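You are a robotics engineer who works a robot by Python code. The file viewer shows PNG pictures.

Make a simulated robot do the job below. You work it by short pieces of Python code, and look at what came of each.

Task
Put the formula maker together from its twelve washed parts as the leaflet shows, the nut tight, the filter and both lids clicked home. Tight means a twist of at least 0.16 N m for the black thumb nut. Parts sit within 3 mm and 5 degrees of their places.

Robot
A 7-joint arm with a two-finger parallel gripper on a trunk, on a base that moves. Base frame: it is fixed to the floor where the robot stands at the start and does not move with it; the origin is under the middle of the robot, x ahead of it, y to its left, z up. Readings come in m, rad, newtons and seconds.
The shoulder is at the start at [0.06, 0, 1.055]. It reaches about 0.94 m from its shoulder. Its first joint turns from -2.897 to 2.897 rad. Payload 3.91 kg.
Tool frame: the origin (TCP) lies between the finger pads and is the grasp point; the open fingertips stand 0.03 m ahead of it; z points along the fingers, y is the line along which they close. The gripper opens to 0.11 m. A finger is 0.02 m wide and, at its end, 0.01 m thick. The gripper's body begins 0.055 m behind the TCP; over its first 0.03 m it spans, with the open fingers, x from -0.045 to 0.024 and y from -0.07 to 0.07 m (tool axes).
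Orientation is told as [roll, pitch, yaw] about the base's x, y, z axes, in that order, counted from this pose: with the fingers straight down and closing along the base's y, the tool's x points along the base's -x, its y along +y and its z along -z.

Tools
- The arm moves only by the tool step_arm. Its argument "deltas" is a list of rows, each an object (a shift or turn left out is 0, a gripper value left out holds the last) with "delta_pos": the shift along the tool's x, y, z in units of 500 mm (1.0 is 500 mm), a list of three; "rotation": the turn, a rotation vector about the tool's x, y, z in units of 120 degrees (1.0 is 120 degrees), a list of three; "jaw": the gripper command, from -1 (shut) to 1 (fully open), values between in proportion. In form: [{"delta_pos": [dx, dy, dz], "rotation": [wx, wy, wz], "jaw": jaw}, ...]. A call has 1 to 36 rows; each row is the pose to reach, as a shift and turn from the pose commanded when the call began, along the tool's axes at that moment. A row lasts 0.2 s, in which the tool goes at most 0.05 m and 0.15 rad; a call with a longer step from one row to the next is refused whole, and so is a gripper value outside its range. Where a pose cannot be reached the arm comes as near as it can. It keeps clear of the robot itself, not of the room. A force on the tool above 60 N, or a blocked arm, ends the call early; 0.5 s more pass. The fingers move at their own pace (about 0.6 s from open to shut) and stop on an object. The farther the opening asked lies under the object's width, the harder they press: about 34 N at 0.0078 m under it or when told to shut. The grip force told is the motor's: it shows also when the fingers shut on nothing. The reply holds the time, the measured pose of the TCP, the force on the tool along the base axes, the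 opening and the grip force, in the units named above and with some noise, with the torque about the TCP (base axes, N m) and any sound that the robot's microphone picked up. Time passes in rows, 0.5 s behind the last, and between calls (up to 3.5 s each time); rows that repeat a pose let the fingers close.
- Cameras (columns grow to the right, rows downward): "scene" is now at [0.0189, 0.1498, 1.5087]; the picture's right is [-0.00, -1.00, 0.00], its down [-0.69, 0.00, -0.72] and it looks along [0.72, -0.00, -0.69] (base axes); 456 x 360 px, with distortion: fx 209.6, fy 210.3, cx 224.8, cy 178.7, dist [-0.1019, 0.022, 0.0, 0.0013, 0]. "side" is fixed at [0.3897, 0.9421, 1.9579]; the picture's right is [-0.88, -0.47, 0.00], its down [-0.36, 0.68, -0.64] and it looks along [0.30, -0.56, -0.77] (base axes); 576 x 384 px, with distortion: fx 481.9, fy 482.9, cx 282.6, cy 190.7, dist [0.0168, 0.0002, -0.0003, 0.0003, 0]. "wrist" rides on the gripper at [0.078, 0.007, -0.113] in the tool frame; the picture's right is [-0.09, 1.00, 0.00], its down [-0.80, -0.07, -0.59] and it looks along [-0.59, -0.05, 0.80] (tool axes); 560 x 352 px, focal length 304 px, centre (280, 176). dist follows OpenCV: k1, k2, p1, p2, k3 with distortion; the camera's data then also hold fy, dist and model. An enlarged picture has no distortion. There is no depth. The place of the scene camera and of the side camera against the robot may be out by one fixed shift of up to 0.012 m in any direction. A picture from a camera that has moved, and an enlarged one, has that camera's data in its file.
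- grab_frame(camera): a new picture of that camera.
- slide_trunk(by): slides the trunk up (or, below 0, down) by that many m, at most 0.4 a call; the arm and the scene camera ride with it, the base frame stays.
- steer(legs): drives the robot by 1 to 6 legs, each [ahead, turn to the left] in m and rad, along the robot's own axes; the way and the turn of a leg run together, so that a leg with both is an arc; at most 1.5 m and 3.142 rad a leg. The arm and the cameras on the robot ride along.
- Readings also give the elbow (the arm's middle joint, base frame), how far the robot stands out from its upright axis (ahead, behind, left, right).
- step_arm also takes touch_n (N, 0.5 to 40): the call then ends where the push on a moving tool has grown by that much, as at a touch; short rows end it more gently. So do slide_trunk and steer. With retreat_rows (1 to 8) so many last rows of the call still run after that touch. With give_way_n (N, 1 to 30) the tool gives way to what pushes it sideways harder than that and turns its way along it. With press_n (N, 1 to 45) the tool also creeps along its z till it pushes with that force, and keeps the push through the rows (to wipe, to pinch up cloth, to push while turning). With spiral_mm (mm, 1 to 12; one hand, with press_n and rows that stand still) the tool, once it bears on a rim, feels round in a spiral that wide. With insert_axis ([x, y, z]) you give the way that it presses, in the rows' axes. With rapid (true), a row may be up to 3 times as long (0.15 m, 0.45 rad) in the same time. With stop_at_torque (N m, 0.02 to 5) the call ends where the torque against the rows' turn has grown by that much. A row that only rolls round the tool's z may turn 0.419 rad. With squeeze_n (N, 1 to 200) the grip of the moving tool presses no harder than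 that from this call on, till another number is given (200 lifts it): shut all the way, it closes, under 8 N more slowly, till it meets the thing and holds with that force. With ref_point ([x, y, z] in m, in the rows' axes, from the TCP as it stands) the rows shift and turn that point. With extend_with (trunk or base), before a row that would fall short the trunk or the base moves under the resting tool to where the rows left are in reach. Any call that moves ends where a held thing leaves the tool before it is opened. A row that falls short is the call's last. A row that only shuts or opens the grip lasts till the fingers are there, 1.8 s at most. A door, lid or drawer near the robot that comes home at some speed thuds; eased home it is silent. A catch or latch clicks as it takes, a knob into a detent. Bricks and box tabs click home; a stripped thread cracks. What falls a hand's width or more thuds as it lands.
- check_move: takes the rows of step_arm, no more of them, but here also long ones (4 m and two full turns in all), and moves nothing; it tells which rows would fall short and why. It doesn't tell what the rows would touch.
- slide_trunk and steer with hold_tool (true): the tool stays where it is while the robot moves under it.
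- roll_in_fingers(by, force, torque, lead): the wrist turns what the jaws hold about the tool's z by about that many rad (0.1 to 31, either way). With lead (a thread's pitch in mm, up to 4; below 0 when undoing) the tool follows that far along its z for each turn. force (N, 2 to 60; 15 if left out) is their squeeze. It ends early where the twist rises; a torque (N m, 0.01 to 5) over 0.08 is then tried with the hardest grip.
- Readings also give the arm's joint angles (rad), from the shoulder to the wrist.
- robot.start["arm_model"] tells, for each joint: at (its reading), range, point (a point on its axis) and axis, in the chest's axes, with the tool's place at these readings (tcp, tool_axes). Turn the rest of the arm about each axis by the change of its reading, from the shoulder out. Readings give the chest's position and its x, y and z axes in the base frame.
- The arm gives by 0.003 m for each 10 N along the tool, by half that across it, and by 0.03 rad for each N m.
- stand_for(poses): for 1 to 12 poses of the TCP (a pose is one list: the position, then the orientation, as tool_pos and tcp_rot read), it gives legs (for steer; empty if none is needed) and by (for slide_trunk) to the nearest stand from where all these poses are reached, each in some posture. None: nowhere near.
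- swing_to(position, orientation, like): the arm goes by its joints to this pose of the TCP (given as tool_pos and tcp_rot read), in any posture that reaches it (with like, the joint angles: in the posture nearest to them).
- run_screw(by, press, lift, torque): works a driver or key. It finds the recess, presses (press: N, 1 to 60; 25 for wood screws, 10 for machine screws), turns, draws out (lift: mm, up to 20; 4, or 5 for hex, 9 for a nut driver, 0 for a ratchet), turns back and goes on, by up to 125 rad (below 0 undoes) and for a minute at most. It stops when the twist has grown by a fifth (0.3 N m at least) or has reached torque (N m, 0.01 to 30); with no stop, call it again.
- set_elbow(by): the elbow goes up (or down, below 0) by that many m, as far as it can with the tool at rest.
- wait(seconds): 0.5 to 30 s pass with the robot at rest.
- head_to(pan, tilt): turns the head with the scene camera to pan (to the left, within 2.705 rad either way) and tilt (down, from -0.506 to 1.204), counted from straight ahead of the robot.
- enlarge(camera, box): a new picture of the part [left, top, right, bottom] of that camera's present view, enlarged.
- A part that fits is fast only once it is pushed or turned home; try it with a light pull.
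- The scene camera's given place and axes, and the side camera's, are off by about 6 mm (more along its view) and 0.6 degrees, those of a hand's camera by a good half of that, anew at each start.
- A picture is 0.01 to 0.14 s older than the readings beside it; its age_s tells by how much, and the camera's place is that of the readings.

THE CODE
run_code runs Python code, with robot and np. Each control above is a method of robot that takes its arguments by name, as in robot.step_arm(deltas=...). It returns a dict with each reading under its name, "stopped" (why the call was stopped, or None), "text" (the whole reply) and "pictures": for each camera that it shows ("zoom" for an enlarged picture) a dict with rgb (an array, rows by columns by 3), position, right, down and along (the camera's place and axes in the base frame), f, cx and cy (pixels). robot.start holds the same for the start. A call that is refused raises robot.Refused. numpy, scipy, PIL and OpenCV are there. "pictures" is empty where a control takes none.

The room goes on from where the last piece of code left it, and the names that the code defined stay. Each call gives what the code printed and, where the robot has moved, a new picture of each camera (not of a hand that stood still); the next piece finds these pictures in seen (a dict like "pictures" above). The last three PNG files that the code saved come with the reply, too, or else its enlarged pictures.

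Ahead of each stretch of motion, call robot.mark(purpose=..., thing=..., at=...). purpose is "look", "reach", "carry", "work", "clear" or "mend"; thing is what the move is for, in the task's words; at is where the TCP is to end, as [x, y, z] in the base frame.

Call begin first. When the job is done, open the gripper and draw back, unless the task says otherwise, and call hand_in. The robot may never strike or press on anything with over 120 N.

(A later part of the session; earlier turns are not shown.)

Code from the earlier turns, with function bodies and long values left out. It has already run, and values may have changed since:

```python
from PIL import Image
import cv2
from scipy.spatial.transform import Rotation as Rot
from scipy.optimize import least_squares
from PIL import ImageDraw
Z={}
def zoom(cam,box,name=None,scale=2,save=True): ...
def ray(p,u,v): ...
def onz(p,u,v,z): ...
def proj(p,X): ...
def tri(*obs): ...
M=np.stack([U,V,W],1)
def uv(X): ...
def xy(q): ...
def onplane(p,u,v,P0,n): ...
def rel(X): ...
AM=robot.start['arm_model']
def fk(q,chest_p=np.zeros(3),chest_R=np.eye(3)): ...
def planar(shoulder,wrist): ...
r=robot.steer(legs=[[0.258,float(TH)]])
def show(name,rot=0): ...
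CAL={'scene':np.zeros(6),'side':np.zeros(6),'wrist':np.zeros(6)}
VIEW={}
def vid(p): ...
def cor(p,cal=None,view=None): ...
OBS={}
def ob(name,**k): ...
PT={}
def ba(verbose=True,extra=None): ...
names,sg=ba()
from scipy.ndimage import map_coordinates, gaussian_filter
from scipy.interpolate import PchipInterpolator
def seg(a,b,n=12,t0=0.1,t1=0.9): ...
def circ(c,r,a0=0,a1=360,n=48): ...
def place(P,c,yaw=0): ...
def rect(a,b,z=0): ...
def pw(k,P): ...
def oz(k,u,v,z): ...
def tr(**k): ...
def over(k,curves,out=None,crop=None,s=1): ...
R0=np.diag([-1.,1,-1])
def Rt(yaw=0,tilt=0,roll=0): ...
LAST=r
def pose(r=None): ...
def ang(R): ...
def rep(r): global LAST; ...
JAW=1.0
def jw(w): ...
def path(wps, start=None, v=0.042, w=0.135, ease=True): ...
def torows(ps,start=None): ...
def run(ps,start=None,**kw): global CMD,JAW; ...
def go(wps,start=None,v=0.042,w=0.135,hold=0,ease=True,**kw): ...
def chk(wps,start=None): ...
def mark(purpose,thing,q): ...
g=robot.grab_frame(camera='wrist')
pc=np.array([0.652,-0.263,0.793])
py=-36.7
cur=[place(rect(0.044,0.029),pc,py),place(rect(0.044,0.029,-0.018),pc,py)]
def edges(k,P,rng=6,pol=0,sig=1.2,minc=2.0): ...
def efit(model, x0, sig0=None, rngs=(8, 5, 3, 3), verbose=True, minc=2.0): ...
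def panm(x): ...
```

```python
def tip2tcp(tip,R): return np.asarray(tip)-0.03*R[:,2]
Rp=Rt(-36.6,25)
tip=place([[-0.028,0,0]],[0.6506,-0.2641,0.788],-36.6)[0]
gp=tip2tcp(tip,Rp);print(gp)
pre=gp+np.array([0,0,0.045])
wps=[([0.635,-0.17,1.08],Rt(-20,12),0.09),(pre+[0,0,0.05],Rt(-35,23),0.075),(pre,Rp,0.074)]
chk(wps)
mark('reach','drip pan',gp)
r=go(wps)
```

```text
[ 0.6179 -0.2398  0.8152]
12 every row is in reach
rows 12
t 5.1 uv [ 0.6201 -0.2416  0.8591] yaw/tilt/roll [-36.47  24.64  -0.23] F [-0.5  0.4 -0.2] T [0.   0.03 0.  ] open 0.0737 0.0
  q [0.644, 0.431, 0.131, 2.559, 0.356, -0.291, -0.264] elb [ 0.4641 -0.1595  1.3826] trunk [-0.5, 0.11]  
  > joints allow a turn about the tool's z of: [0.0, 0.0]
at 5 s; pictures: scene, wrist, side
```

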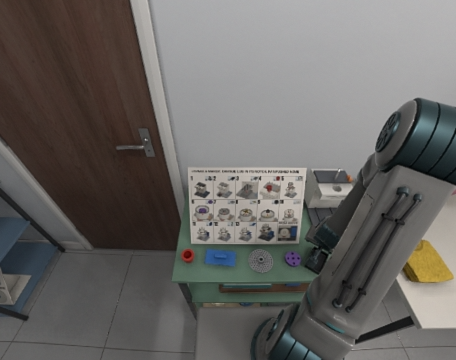

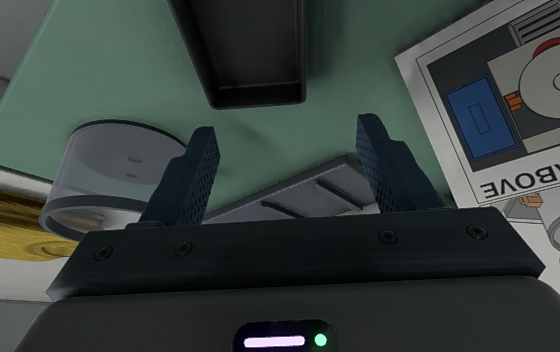

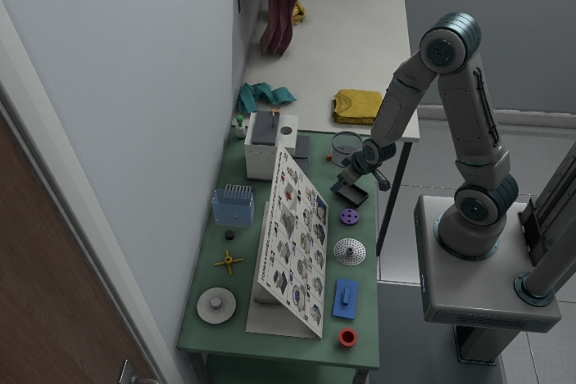

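```python
zoom('wrist',[170,0,390,138],'w5')
zoom('wrist',[380,0,560,200],'w6')
zoom('wrist',[30,100,400,250],'w7')
```

```text
at 5 s; pictures: w5.png, w6.png, w7.png
```

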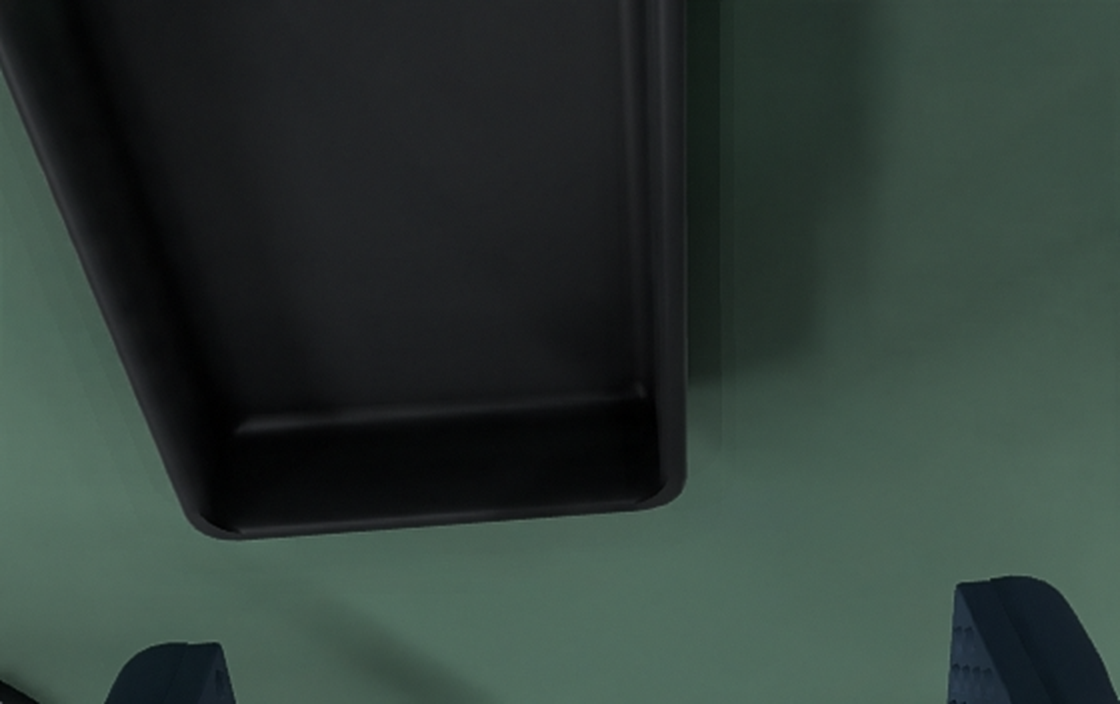

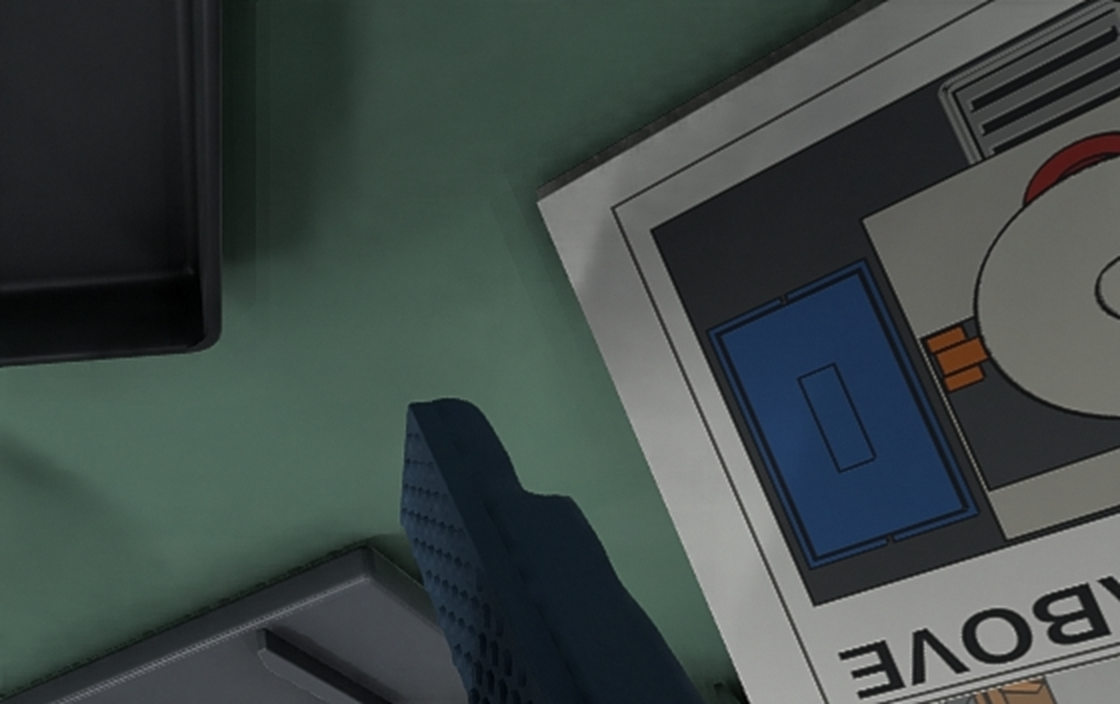

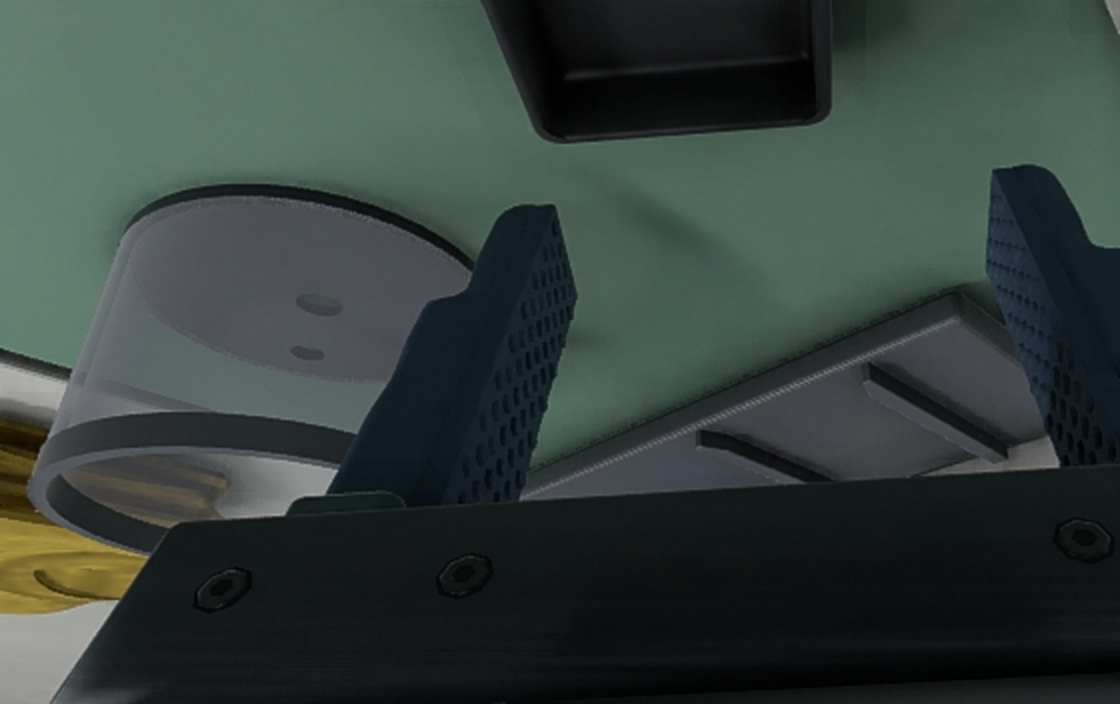

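```python
HE=[]
def loghe(r):
    if 'wrist' in r['pictures']:
        w=r['pictures']['wrist'];Rb=Rot.from_euler('xyz',r['tcp_rot']).as_matrix()@R0
        HE.append((Rb.T@(w['position']-np.array(r['tool_pos'])),Rb.T@np.stack([w['right'],w['down'],w['along']],1)))
loghe(robot.start);loghe(r)
print([h[0] for h in HE]);print(HE[0][1],HE[1][1]);print(r['pictures'].keys(), seen['wrist']['position'],Z['w5']['position'])
def sub(k,q,win=5):
    g=cv2.cvtColor(Z[k]['rgb'],cv2.COLOR_RGB2GRAY).astype(np.float32)
    c=cv2.cornerSubPix(g,np.array([[q]],np.float32),(win,win),(-1,-1),(3,50,0.01))[0,0]
    return tuple(c) if np.linalg.norm(c-q)<3.5 else q
def sheet(names,out='a',R=20,S=4):
    rows=[]
    for n in names:
        t=[]
        for k,q in OBS[n].items():
            im=cv2.warpAffine(Z[k]['rgb'],np.array([[S,0,-S*q[0]+R*S],[0,S,-S*q[1]+R*S]],float),(2*R*S,2*R*S),flags=cv2.INTER_CUBIC)
            im=np.clip(255*(im/255.)**0.7,0,255).astype(np.uint8)
            cv2.circle(im,(R*S,R*S),2,(255,0,0),-1);cv2.putText(im,n+' '+k,(2,12),0,0.4,(255,255,0));t.append(im)
        rows.append(np.concatenate(t,1))
    w=max(x.shape[1] for x in rows)
    Image.fromarray(np.concatenate([np.pad(x,((0,2),(0,w-x.shape[1]),(0,0))) for x in rows],0)).save(out+'.png')
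ob('faFR',w6=(652,230),l3=(781,523),w1=(665,362),w4=(963,43),s1=(222,293))
ob('faBR',w6=(814,605),l3=(798,315),w1=(700,485),w4=(937,221),s1=(202,168))
ob('lfBR',w6=(538,203))
ob('bowlhole',w7=(307,353))
ob('bowlc',w7=(319,304),s1=(692,260),dC=(543,251))
ob('railL',w6=(266,650),w4=(623,360),s4=(361,607))
sheet(['faFR','faBR','lfBR','railL'])
```

```text
[array([ 0.0792,  0.0051, -0.1128])]
Traceback (most recent call last):
  File "code20", line 8, in <module>
    print([h[0] for h in HE]);print(HE[0][1],HE[1][1]);print(r['pictures'].keys(), seen['wrist']['position'],Z['w5']['position'])
                                             ~~^^^
IndexError: list index out of range
at 5 s; pictures: none, as the robot has not moved
```

```python
HE=[]
def loghe(r,w):
    Rb=Rot.from_euler('xyz',r['tcp_rot']).as_matrix()@R0
    HE.append((Rb.T@(w['position']-np.array(r['tool_pos'])),Rb.T@np.stack([w['right'],w['down'],w['along']],1)))
loghe(robot.start,robot.start['pictures']['wrist']);loghe(r,Z['w5']);loghe({'tool_pos':[0.6504,0.2493,1.1913],'tcp_rot':[-0.001,0,0.387]},Z['w4'])
print([h[0] for h in HE]);print(HE[0][1],HE[1][1],HE[2][1]);print(seen['wrist']['position'],Z['w5']['position'])
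P_,R_=fk(r['joint angles'],np.array(r['chest position']),np.array(r['chest axes']).T);print(uv(P_[-1]),ang(M.T@R_),pose()[0])
def sub(k,q,win=5):
    g=cv2.cvtColor(Z[k]['rgb'],cv2.COLOR_RGB2GRAY).astype(np.float32)
    c=cv2.cornerSubPix(g,np.array([[q]],np.float32),(win,win),(-1,-1),(3,50,0.01))[0,0]
    return tuple(c) if np.linalg.norm(c-q)<3.5 else q
def sheet(names,out='a',R=20,S=4):
    rows=[]
    for n in names:
        t=[]
        for k,q in OBS[n].items():
            im=cv2.warpAffine(Z[k]['rgb'],np.array([[S,0,-S*q[0]+R*S],[0,S,-S*q[1]+R*S]],float),(2*R*S,2*R*S),flags=cv2.INTER_CUBIC)
            im=np.clip(255*(im/255.)**0.7,0,255).astype(np.uint8)
            cv2.circle(im,(R*S,R*S),2,(255,0,0),-1);cv2.putText(im,n+' '+k,(2,12),0,0.4,(255,255,0));t.append(im)
        rows.append(np.concatenate(t,1))
    w=max(x.shape[1] for x in rows)
    Image.fromarray(np.concatenate([np.pad(x,((0,2),(0,w-x.shape[1]),(0,0))) for x in rows],0)).save(out+'.png')
ob('faFR',w6=(652,230),l3=(781,523),w1=(665,362),w4=(963,43),s1=(222,293))
ob('faBR',w6=(814,605),l3=(798,315),w1=(700,485),w4=(937,221),s1=(202,168))
ob('lfBR',w6=(538,203))
ob('bowlhole',w7=(307,353))
ob('bowlc',w7=(319,304),s1=(692,260),dC=(543,251))
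ob('railL',w6=(266,650),w4=(623,360),s4=(361,607))
sheet(['faFR','faBR','lfBR','railL'])
zoom('wrist',[170,105,260,185],'fL');zoom('wrist',[325,100,415,180],'fR')
```

```text
[array([ 0.0792,  0.0051, -0.1128]), array([ 0.078 ,  0.0066, -0.1129]), array([ 0.0783,  0.0054, -0.1144])]
[[-0.0886 -0.7997 -0.5939]
 [ 0.9961 -0.072  -0.0516]
 [-0.0015 -0.5961  0.803 ]] [[-0.087  -0.8018 -0.5913]
 [ 0.9962 -0.0692 -0.0529]
 [ 0.0016 -0.5937  0.8048]] [[-0.0881 -0.8016 -0.5914]
 [ 0.9961 -0.0722 -0.0505]
 [-0.0023 -0.5935  0.8049]]
[0.5529 0.0466 0.9291] [0.5528 0.0465 0.9292]
[ 0.6186 -0.2423  0.8585] [-36.4783  24.6102  -0.25  ] [ 0.6201 -0.2416  0.8591]
at 5 s; pictures: a.png, fL.png, fR.png
```

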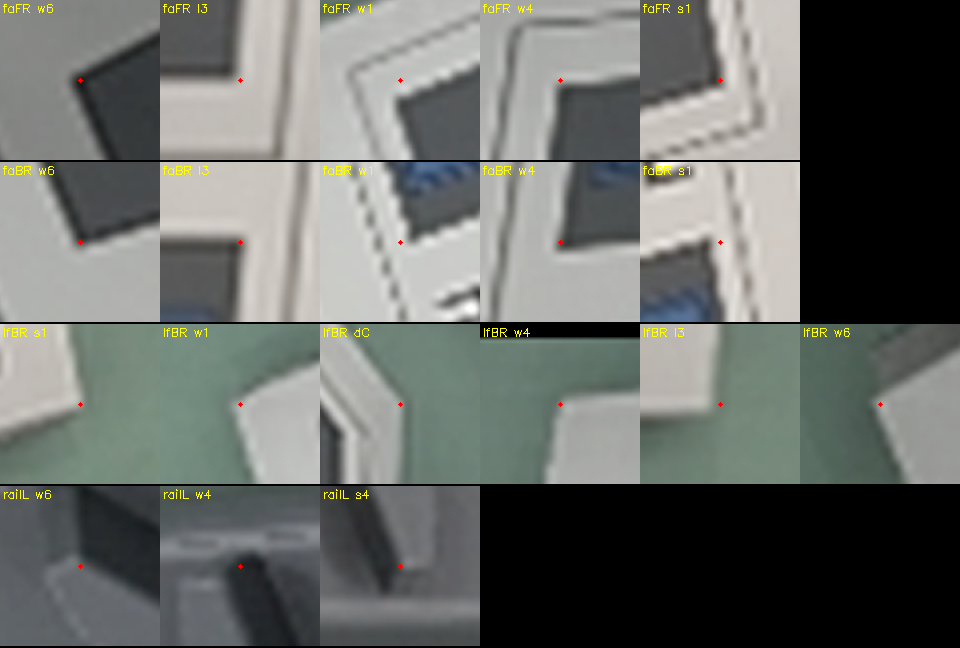

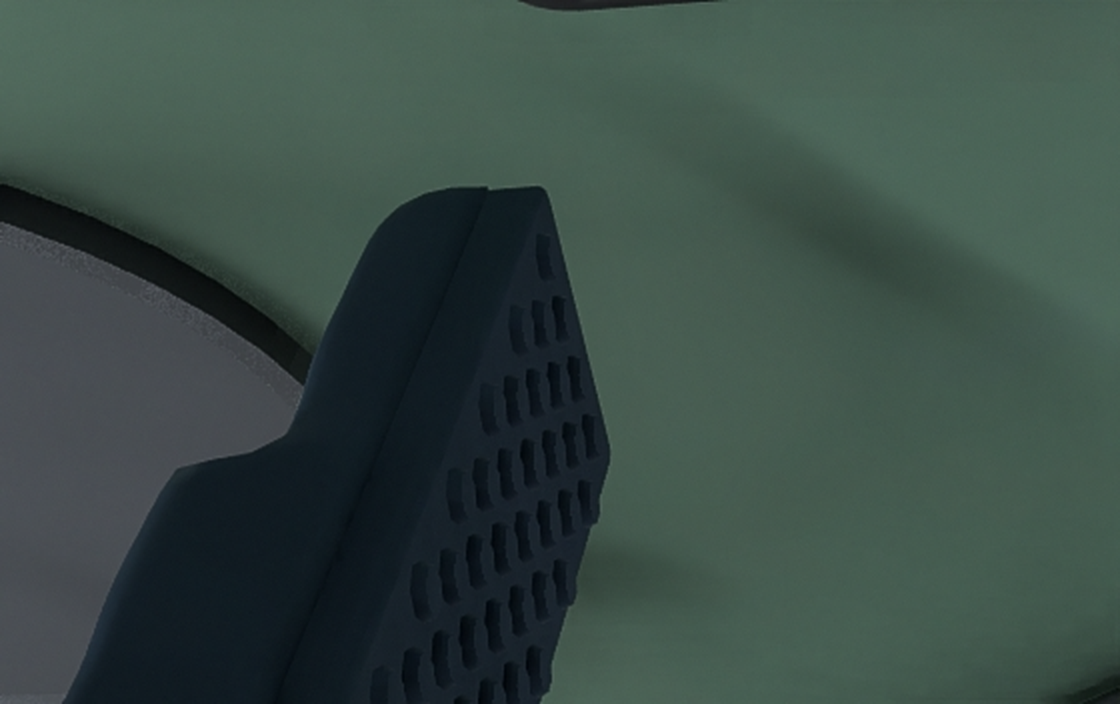

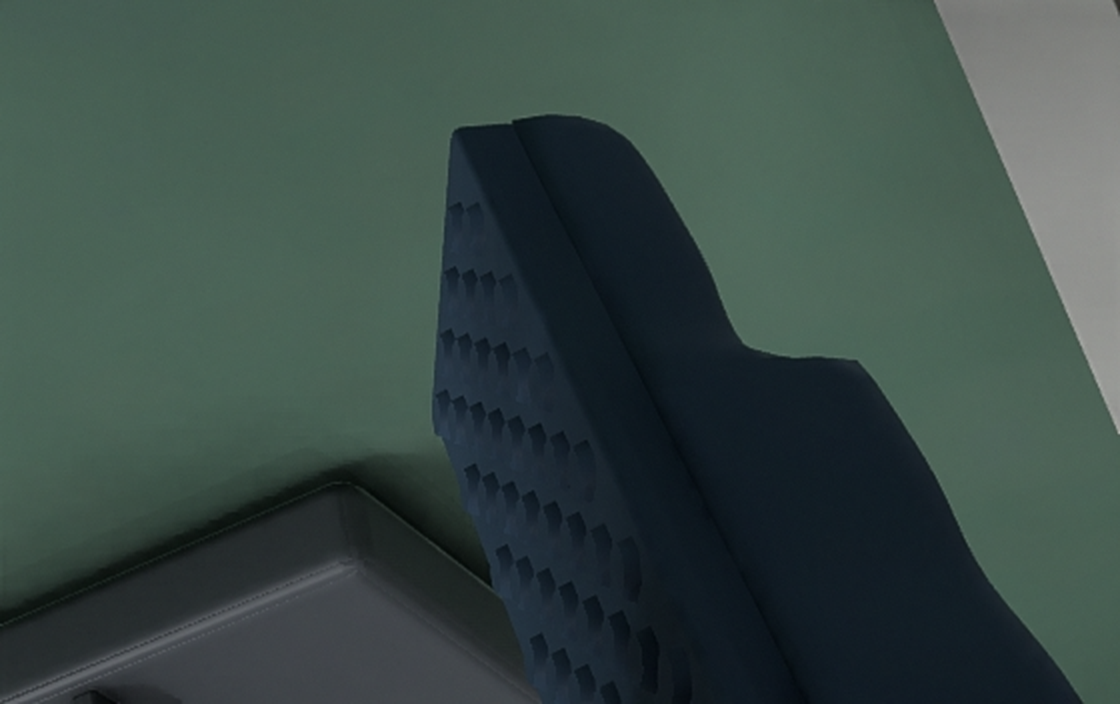

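```python
w=robot.start['pictures']['wrist']
Rn=np.array(AM['tool_axes']).T
u_,_,vt=np.linalg.svd(Rn.T@np.stack([w['right'],w['down'],w['along']],1));RC0=u_@vt
PC0=np.array([0.0783,0.0066,-0.1133])
def toolof(p):
    if isinstance(p,str): p=Z[p]
    u_,_,vt=np.linalg.svd(np.stack([p['right'],p['down'],p['along']],1));R=u_@vt@RC0.T
    return uv(p['position']-R@PC0),M.T@R
def pose(r=None):
    if r is not None: return uv(r['tool_pos']),M.T@Rot.from_euler('xyz',r['tcp_rot']).as_matrix()@R0
    return toolof(robot.grab_frame(camera='wrist')['pictures']['wrist'])
DIFF=[]
def rep(r):
    global LAST;LAST=r
    p,R=pose();p2,R2=pose(r);DIFF.append(np.r_[R.T@(p2-p),Rot.from_matrix(R.T@R2).as_rotvec()])
    print('t',r['t'],'uv',p,'(read',p2,') yaw/tilt/roll',np.round(ang(R),2),'F',np.round(uv(r['ft_force']),1),'T',np.round(uv(r['ft_torque']),2),'open',r['opening'],r['grasp_force'])
    print('  q',r['joint angles'],'elb',uv(r['elbow']),'trunk',r['trunk travel left (down, up)'],'STOP:' if r['stopped'] else '',r['stopped'] or '')
    known=('t:','tool_pos','tcp_rot','ft_force:','ft_torque','opening','grasp_force','joint angles','elbow:','trunk travel','robot x','stands out','chest ','head pan')
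    for l in r['text'].split('\n'):
        if not l.startswith(known): print('  >',l)
    return r
rep(r)
ob('faFR',w6=(650,229),l3=(780,522),w1=(664,366),w4=(962,44),s1=(222.5,293))
ob('faBR',w6=(813.5,606),l3=(798,314),w1=(702,485.5),w4=(936,223),s1=(200,168.5))
ob('lfBR',w6=(536.5,203),w1=(630,356),l3=(824,564),w4=(919,15))
del OBS['railL']
FING=[('fL',(546,186),1,-1,0.074),('fL',(611,459),-1,-1,0.074),('fR',(453,128),1,1,0.074),('fR',(431,420),-1,1,0.074),
      ('w2',(340,291),1,1,0.11),('w2',(319,436),-1,1,0.11),('w3',(768,338),1,-1,0.11),('w3',(806,463),-1,-1,0.11)]
def fres(c6,hx,dy,tz):
    out=[]
    for k,q,sx,sy,op in FING:
        p=Z[k];R=RC0@Rot.from_rotvec(c6[3:]).as_matrix();o=PC0+RC0@c6[:3]
        X=R.T@(np.array([sx*hx,sy*(op/2+dy),tz])-o)
        out.append((np.array([p['cx']+p['f']*X[0]/X[2],p['cy']+p['f']*X[1]/X[2]])-q)/p['f']*X[2])
    return np.concatenate(out)
s=least_squares(lambda x:np.r_[fres(x[:6],*x[6:])/0.0002,x[:3]/0.003,(x[3:6]-CAL['wrist'][3:])/0.003,(x[6]-0.01)/0.0005,x[7]/0.0005,(x[8]-0.03)/0.0003],np.r_[np.zeros(6),0.01,0,0.03],x_scale=1e-3)
print(s.x,np.round(s.fun[:16]*0.2,2))
FP=s.x[6:]
def extra(cal,vw,P): return [fres(cal['wrist'],*FP)/0.0004]
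import inspect
VSIG={'wrist':np.r_[[.0002]*3,[.0003]*3],'scene':np.r_[[.0005]*3,[.001]*3]}
def ba(verbose=True,extra=extra):
    names=[n for n in OBS if len({vid(Z[k]) for k in OBS[n]})>=2]
    views=sorted({vid(Z[k]) for n in names for k in OBS[n] if Z[k]['cam']!='side'})
    x0=np.concatenate([CAL['scene'],CAL['side'],CAL['wrist']]+[VIEW.get(v,np.zeros(6)) for v in views]+[tri(*[(cor(k),*q) for k,q in OBS[n].items()])[0] for n in names])
    ims=sorted({k for n in names for k in OBS[n]})
    def unpack(x):
        cal={'scene':x[:6],'side':x[6:12],'wrist':x[12:18]}
        vw={v:x[18+6*i:24+6*i] for i,v in enumerate(views)}
        P=x[18+6*len(views):].reshape(-1,3);return cal,vw,P
    def res(x,det=False):
        cal,vw,P=unpack(x);C={k:cor(k,cal,vw) for k in ims};r=[];dd=[]
        for n,X in zip(names,P):
            for k,q in OBS[n].items():
                e=(proj(C[k],X)-q)/1.5;r.append(e);dd.append((n,k,np.round(e*1.5,1)))
        if det: return dd
        r+= [cal['scene']/np.r_[[.007]*3,[.007]*3],cal['side']/np.r_[[.007]*3,[.007]*3],cal['wrist']/np.r_[[.0025]*3,[.004]*3]]
        r+= [vw[v]/VSIG[v[0]] for v in views]
        if extra: r+=extra(cal,vw,dict(zip(names,P)))
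        return np.concatenate(r)
    s=least_squares(res,x0,loss='soft_l1',f_scale=2,x_scale=1e-3)
    cal,vw,P=unpack(s.x);CAL.update(cal);VIEW.update(vw);PT.update(dict(zip(names,P)))
    cov=np.linalg.inv(s.jac.T@s.jac);sg=np.sqrt(np.diag(cov))
    if verbose:
        for k in CAL: print(k,CAL[k])
        print('wrist sigma',sg[12:18],'fing',np.round(fres(CAL['wrist'],*FP)*1000,2))
        print('large',[d for d in res(s.x,True) if np.abs(d[2]).max()>3.5])
    return names,sg[18+6*len(views):].reshape(-1,3)
names,sg=ba()
for n,s_ in zip(names,sg): print(n,uv(PT[n]),s_)
```

```text
t 5.1 uv [ 0.6204 -0.2418  0.8587] (read [ 0.6201 -0.2416  0.8591] ) yaw/tilt/roll [-36.31  24.56  -0.39] F [-0.5  0.4 -0.2] T [0.   0.03 0.  ] open 0.0737 0.0
  q [0.644, 0.431, 0.131, 2.559, 0.356, -0.291, -0.264] elb [ 0.4641 -0.1595  1.3826] trunk [-0.5, 0.11]  
  > joints allow a turn about the tool's z of: [0.0, 0.0]
[-0.0023 -0.0013  0.0006 -0.0011 -0.0027 -0.0023  0.0094  0.0001  0.03  ] [ 0.01  0.08  0.03 -0.31 -0.09  0.08  0.09 -0.63  0.04 -0.07 -0.04  0.65 -0.21 -0.08  0.16  0.28]
scene [ 0.0059 -0.0049 -0.0121 -0.0014 -0.0035 -0.0049]
side [-0.0041  0.0028  0.0133  0.0028  0.0042  0.0007]
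wrist [-0.0023 -0.0021  0.0001 -0.0068 -0.0023 -0.0049]
wrist sigma [0.0003 0.0003 0.0004 0.0013 0.0012 0.0013] fing [ 0.11  0.04  0.09 -0.44 -0.16  0.27 -0.04 -0.53 -0.07  0.17 -0.21  0.81 -0.07 -0.18  0.27  0.1 ]
large [('seatFL', 's4', array([-0.3, -3.7]))]
wheelc [ 0.6019 -0.1565  0.789 ] [0.0009 0.0006 0.0013]
wh1 [ 0.6214 -0.1572  0.7893] [0.0009 0.0005 0.0013]
wh2 [ 0.6013 -0.1753  0.7889] [0.0009 0.0006 0.0013]
wh3 [ 0.6031 -0.1371  0.7888] [0.0009 0.0006 0.0013]
wh4 [ 0.5828 -0.1552  0.7891] [0.0009 0.0006 0.0013]
sievehub [ 0.6001 -0.0369  0.7896] [0.0009 0.0006 0.0014]
lfBR [ 0.6655 -0.1943  0.7832] [0.0008 0.0003 0.0009]
lfBL [0.6677 0.2264 0.7816] [0.0013 0.001  0.002 ]
lfTR [ 0.8158 -0.1938  1.0433] [0.0014 0.0009 0.0013]
lfTL [0.8202 0.2262 1.0398] [0.0017 0.0014 0.0021]
funnel [0.6057 0.2293 0.8128] [0.0012 0.001  0.002 ]
bowlhole [ 0.6278 -0.4391  0.7832] [0.001  0.0009 0.001 ]
hFLT [ 0.7791 -0.272   0.942 ] [0.0012 0.0008 0.0013]
hFLB [ 0.7787 -0.272   0.9134] [0.0011 0.0008 0.0013]
hBLT [ 0.9265 -0.273   0.9422] [0.0014 0.0008 0.0011]
hBRT [ 0.926  -0.4123  0.9423] [0.0018 0.0014 0.0017]
hFRT [ 0.7779 -0.4107  0.9441] [0.0013 0.001  0.0012]
hole [ 0.81   -0.342   0.9426] [0.0012 0.0008 0.0011]
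tip [ 0.8487 -0.3426  1.0103] [0.0015 0.001  0.0013]
colFL [ 0.8305 -0.2714  0.7979] [0.0056 0.0011 0.0053]
seatFL [ 0.7959 -0.4188  0.8069] [0.0018 0.0012 0.002 ]
seatFR [ 0.7957 -0.4809  0.8079] [0.0019 0.0013 0.0019]
tlid1 [0.6418 0.1631 0.7848] [0.0012 0.0009 0.0019]
tlid2 [0.6313 0.0552 0.7858] [0.0009 0.0007 0.0014]
tlid3 [0.5758 0.0601 0.7865] [0.0011 0.0008 0.0018]
tlid4 [0.5873 0.1685 0.7855] [0.0012 0.0009 0.0019]
faFR [ 0.6719 -0.1809  0.7946] [0.0008 0.0004 0.0009]
faBR [ 0.7037 -0.1808  0.8497] [0.0007 0.0004 0.0006]
bowlc [ 0.6167 -0.4087  0.783 ] [0.001  0.0011 0.001 ]
at 5 s; pictures: none, as the robot has not moved
```

```python
def panm2(x):
    c=[x[0],x[1],x[2]];t=place(rect(x[4],x[5]),c,x[3])
    S=lambda A,i,*a:seg(A[i],A[i+1],*a)
    return panm(x)+[('w5',S(t,3,12,0.2,0.8)),('w5',S(t,0,12,0.08,0.55)),('w5',S(t,2,12,0.45,0.92))]
xp=efit(panm2,[0.650,-0.2665,0.7955,-36.6,0.045,0.03,0.017],rngs=(10,6,4,3))
cur=[place(rect(xp[4],xp[5]),xp[:3],xp[3]),place(rect(xp[4],xp[5],-xp[6]),xp[:3],xp[3])]
over('w5',cur)
print('rail L front', tr(w6=(264.5,648),w4=(620,363)),tr(w6=(265,629),w4=(626,356)))
print('plate corner',tr(fR=(352,565),w4=(745,343)),tr(fR=(347,483),w4=(753,333)))
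```

```text
fit [  0.6501  -0.2683   0.7957 -36.5897   0.0441   0.0284   0.0203] n 160 med 0.34 [('w1', 12, -0.0), ('w1', 12, 0.2), ('w1', 10, -1.6), ('w1', 12, 0.3), ('s1', 12, 0.4), ('s1', 12, 1.2), ('s1', 11, 0.7), ('s1', 12, -0.3), ('dC', 12, -0.5), ('dC', 12, -1.0), ('dC', 12, 0.1), ('dC', 10, -0.4), ('w4', 12, 0.1), ('w4', 2, -0.2), ('w5', 0, None), ('w5', 0, None), ('w5', 0, None)]
rail L front (array([ 0.7429, -0.3043,  0.798 ]), [0.0006, 0.0006]) (array([ 0.7425, -0.3039,  0.793 ]), [0.0, 0.0])
plate corner (array([ 0.7425, -0.2707,  0.79  ]), [0.0013, 0.0013]) (array([ 0.7421, -0.2707,  0.781 ]), [0.0004, 0.0004])
at 5 s; pictures: w5.png
```

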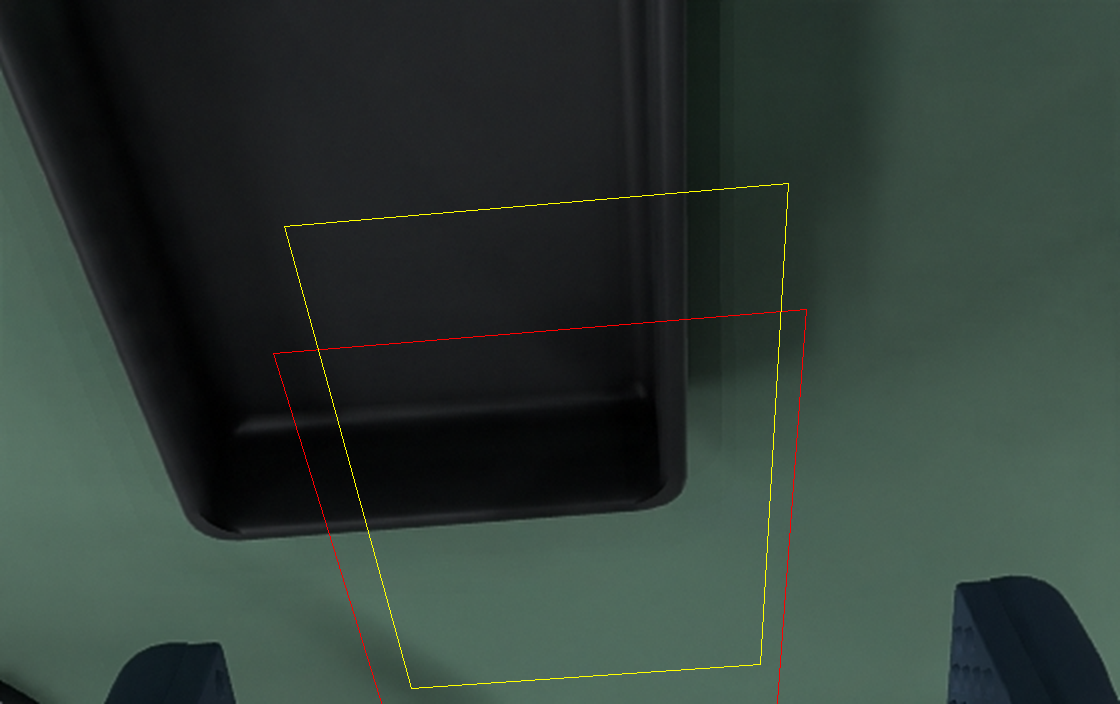

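```python
zoom('side',[305,120,395,230],'dC2')
over('dC2',cur)
zoom('side',[170,90,400,370],'a')
zoom('scene',[280,205,345,285],'s5')
```

```text
at 5 s; pictures: dC2.png, a.png, s5.png
```

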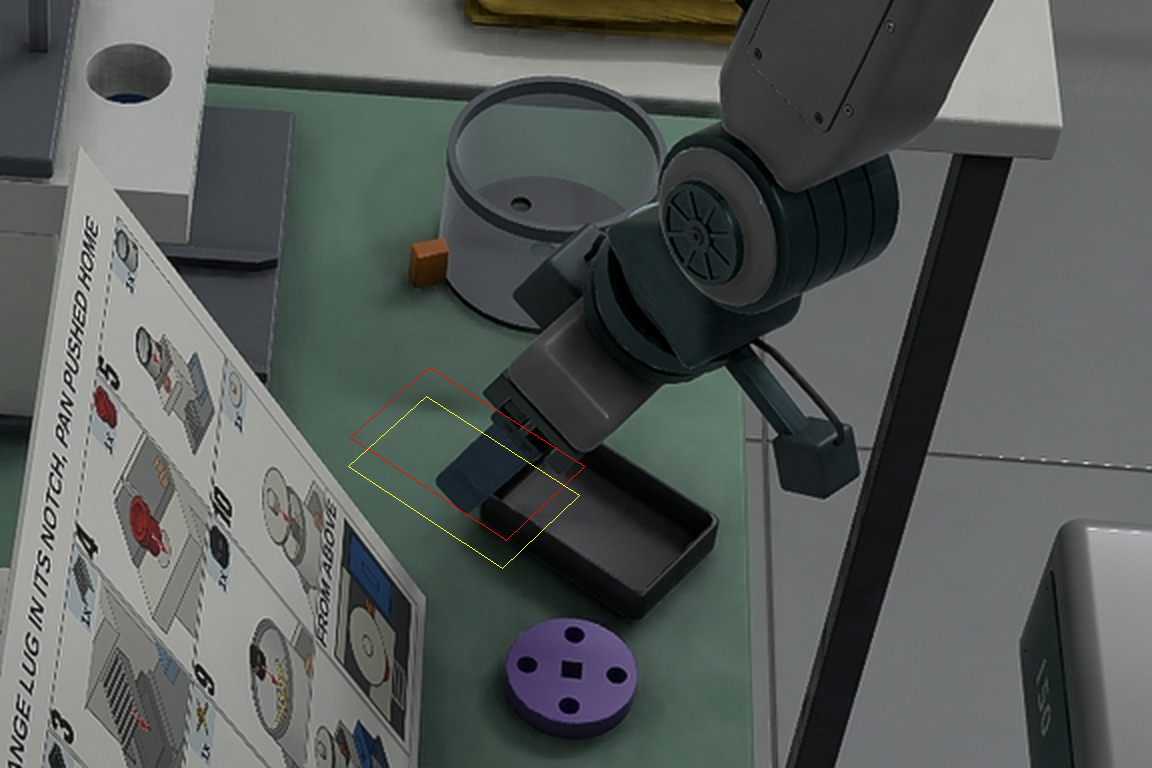

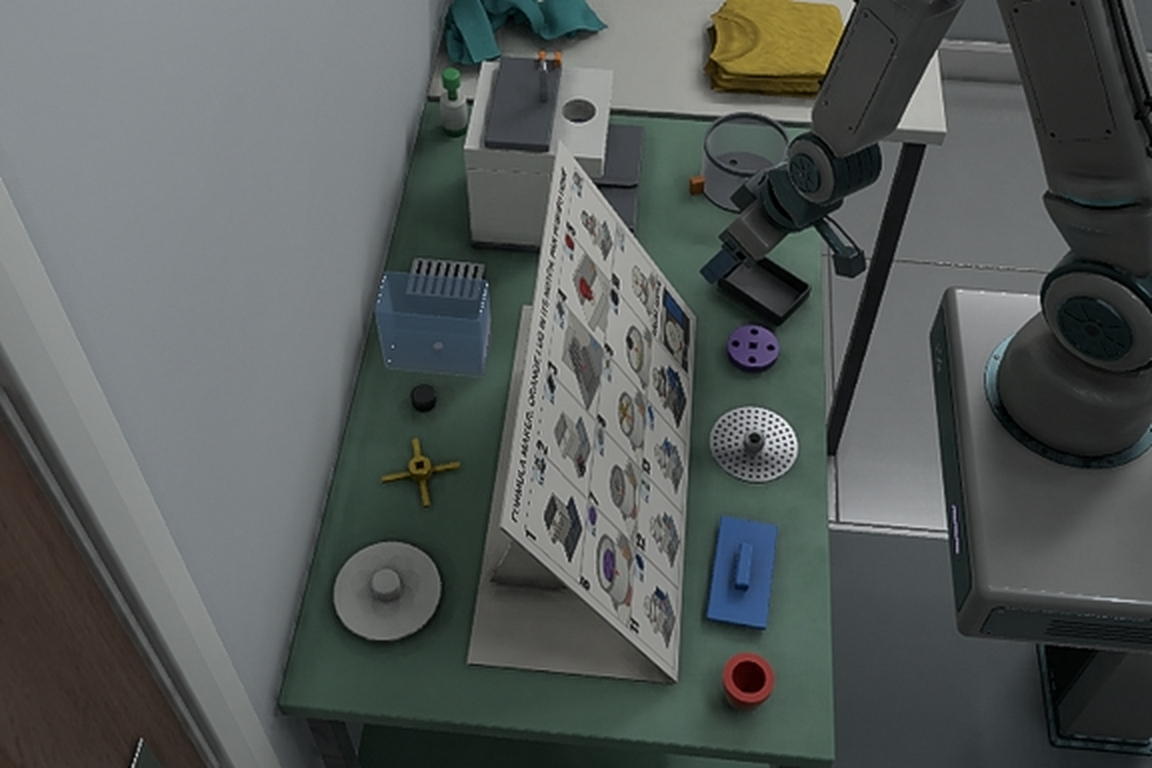

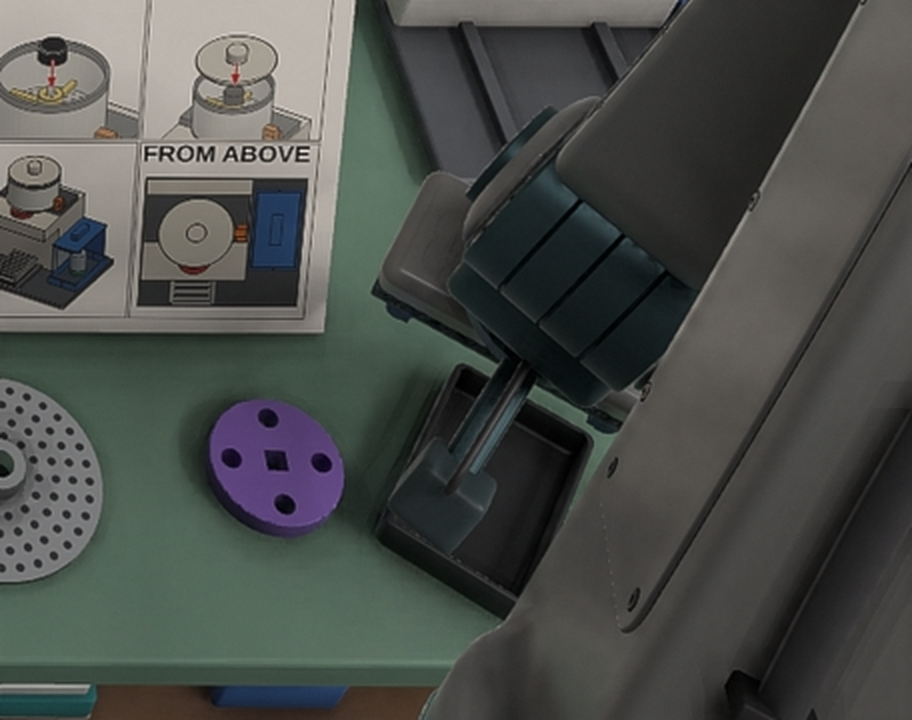

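```python
def panm3(x):
    c=[x[0],x[1],x[2]];t=place(rect(x[4],x[5]),c,x[3]);b=place(rect(x[4],x[5],-x[6]),c,x[3])
    S=lambda A,i,*a:seg(A[i],A[i+1],*a)
    return [('w5',S(t,3,12,0.2,0.8)),('w5',S(t,0,12,0.08,0.55)),('w5',S(t,2,12,0.45,0.92)),('dC2',S(b,0)),('dC2',S(b,1)),('dC2',S(t,2,12,0.1,0.7)),('s5',S(b,1)),('s5',S(t,3,8,0.15,0.4))]
print([oz('dC2',*q,0.797) for q in [(718,520),(636,598),(484,503)]],[oz('w5',*q,0.797) for q in [(195,542),(686,508)]])
c0=(oz('w5',195,542,0.797)+oz('w5',686,508,0.797))/2-0.045*np.array([np.cos(np.radians(-36.6)),np.sin(np.radians(-36.6)),0])
xp=efit(panm3,[*c0,-36.6,0.045,0.03,0.018],sig0=[1,1,1,100,.001,.001,.002],rngs=(10,6,4,3))
cur=[place(rect(xp[4],xp[5]),xp[:3],xp[3]),place(rect(xp[4],xp[5],-xp[6]),xp[:3],xp[3])]
over('w5',cur);over('dC2',cur,crop=(450,400,760,650),s=3);over('s5',cur,crop=(350,340,620,640),s=3)
```

```text
[array([ 0.5394, -0.2387,  0.797 ]), array([ 0.5755, -0.1915,  0.797 ]), array([ 0.6421, -0.2383,  0.797 ])] [array([ 0.6095, -0.2938,  0.797 ]), array([ 0.6457, -0.2458,  0.797 ])]
fit [  0.5935  -0.2444   0.7951 -37.0211   0.0446   0.0305   0.0201] n 86 med 0.3 [('w5', 12, -0.2), ('w5', 12, 0.1), ('w5', 12, -0.0), ('dC2', 10, 0.0), ('dC2', 1, -3.2), ('dC2', 12, 0.3), ('s5', 12, 0.1), ('s5', 8, 1.2)]
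at 5 s; pictures: w5.png, dC2.png, s5.png
```

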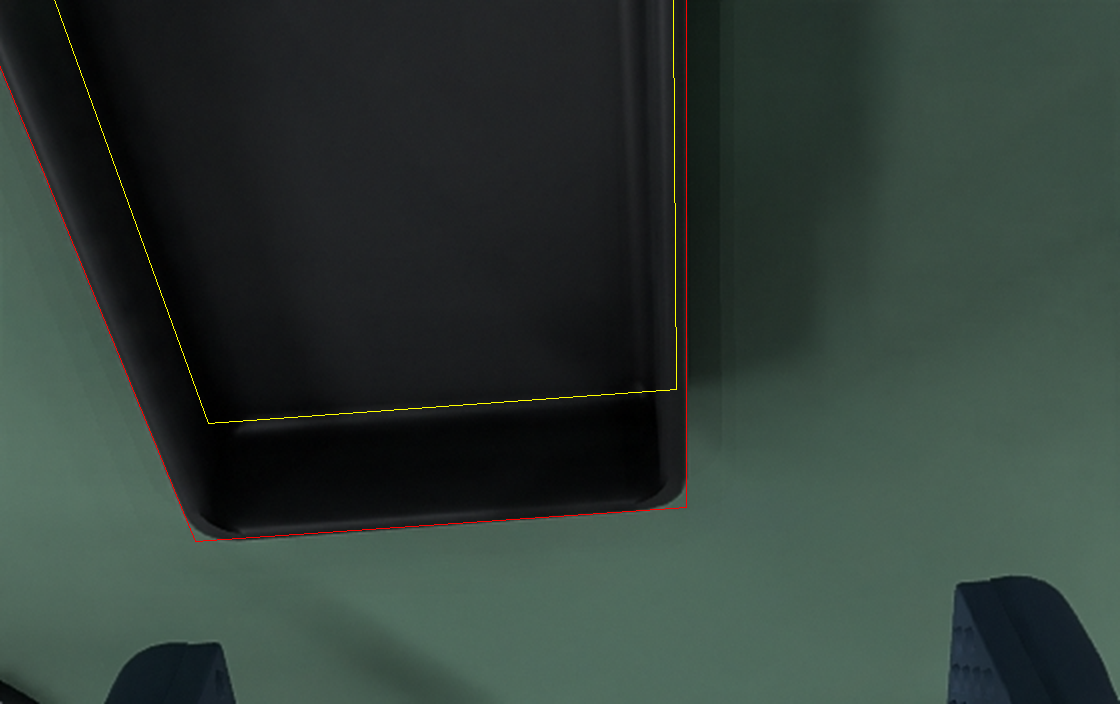

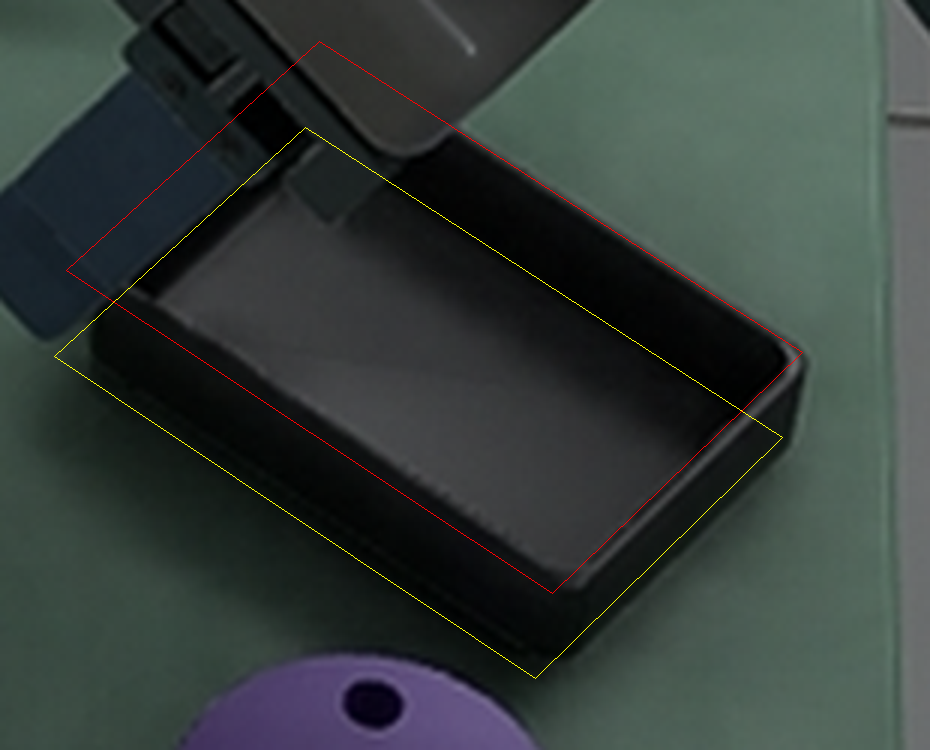

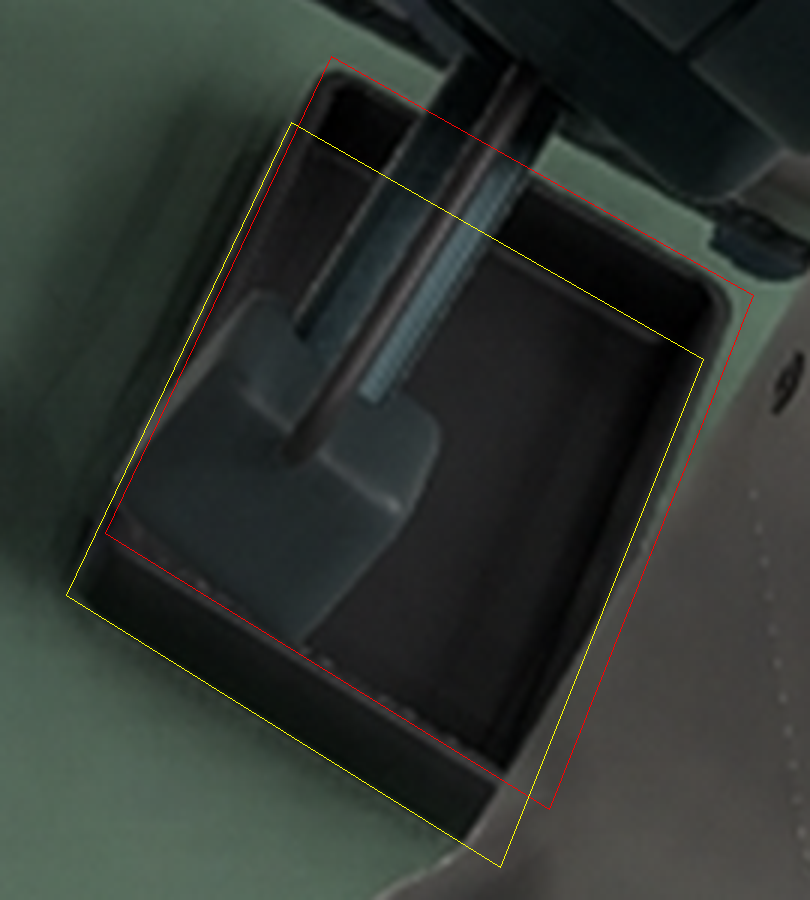

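```python
Rp=Rt(-37,16)
tip=place([[-0.032,0,0]],[0.592,-0.243,0.7895],-37)[0]
gp=tip2tcp(tip,Rp);print(gp)
mark('reach','drip pan',gp)
r=rep(robot.slide_trunk(by=0.11,hold_tool=True))
chk([(gp+[0,0,0.02],Rp,0.074),(gp,Rp)])
```

```text
[ 0.5598 -0.2188  0.8183]
t 5.8 uv [ 0.6204 -0.2418  0.8588] (read [ 0.6201 -0.2416  0.8593] ) yaw/tilt/roll [-36.31  24.55  -0.39] F [-0.2 -0.3  0.5] T [ 0.01 -0.01 -0.01] open 0.0737 0.0
  q [0.644, 0.431, 0.131, 2.559, 0.356, -0.29, -0.264] elb [ 0.4649 -0.1572  1.3855] trunk [-0.5, 0.11]  
  > out of reach, approached as far as the arm can: row 1
4 would fall short: row 1, 2, 3, 4 (row 1: joint 4 at its end (1 is at the shoulder); short by 0.016 m and 0.035 rad; the last pose is in reach with the trunk moved by 0.1 m; with extend_with the robot looks for a place from which the rows are in reach)
at 6 s; pictures: scene, wrist, side
```

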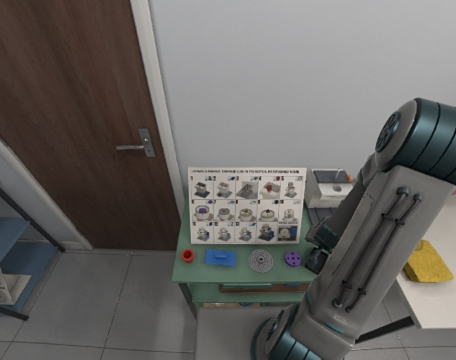

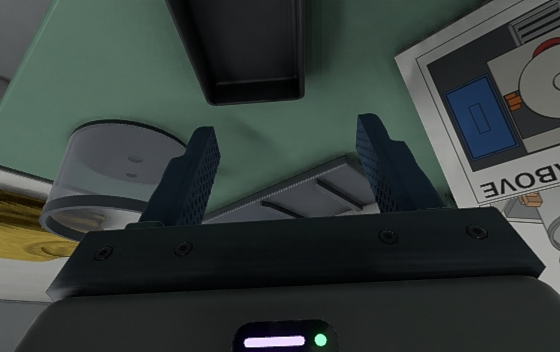

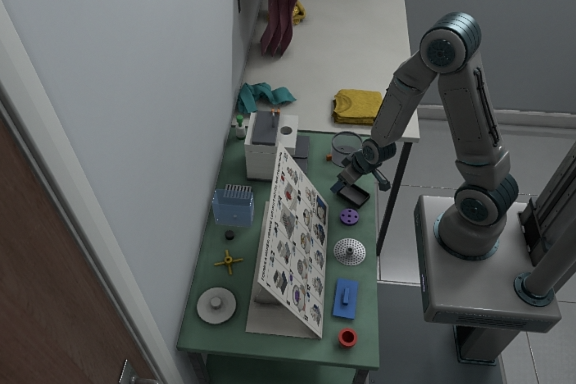

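```python
zoom('wrist',[170,0,390,138],'w5',save=False);zoom('side',[305,120,395,230],'dC2',save=False);zoom('scene',[280,205,345,285],'s5',save=False)
over('w5',cur);over('dC2',cur,crop=(450,400,760,650),s=3)
```

```text
at 6 s; pictures: w5.png, dC2.png
```

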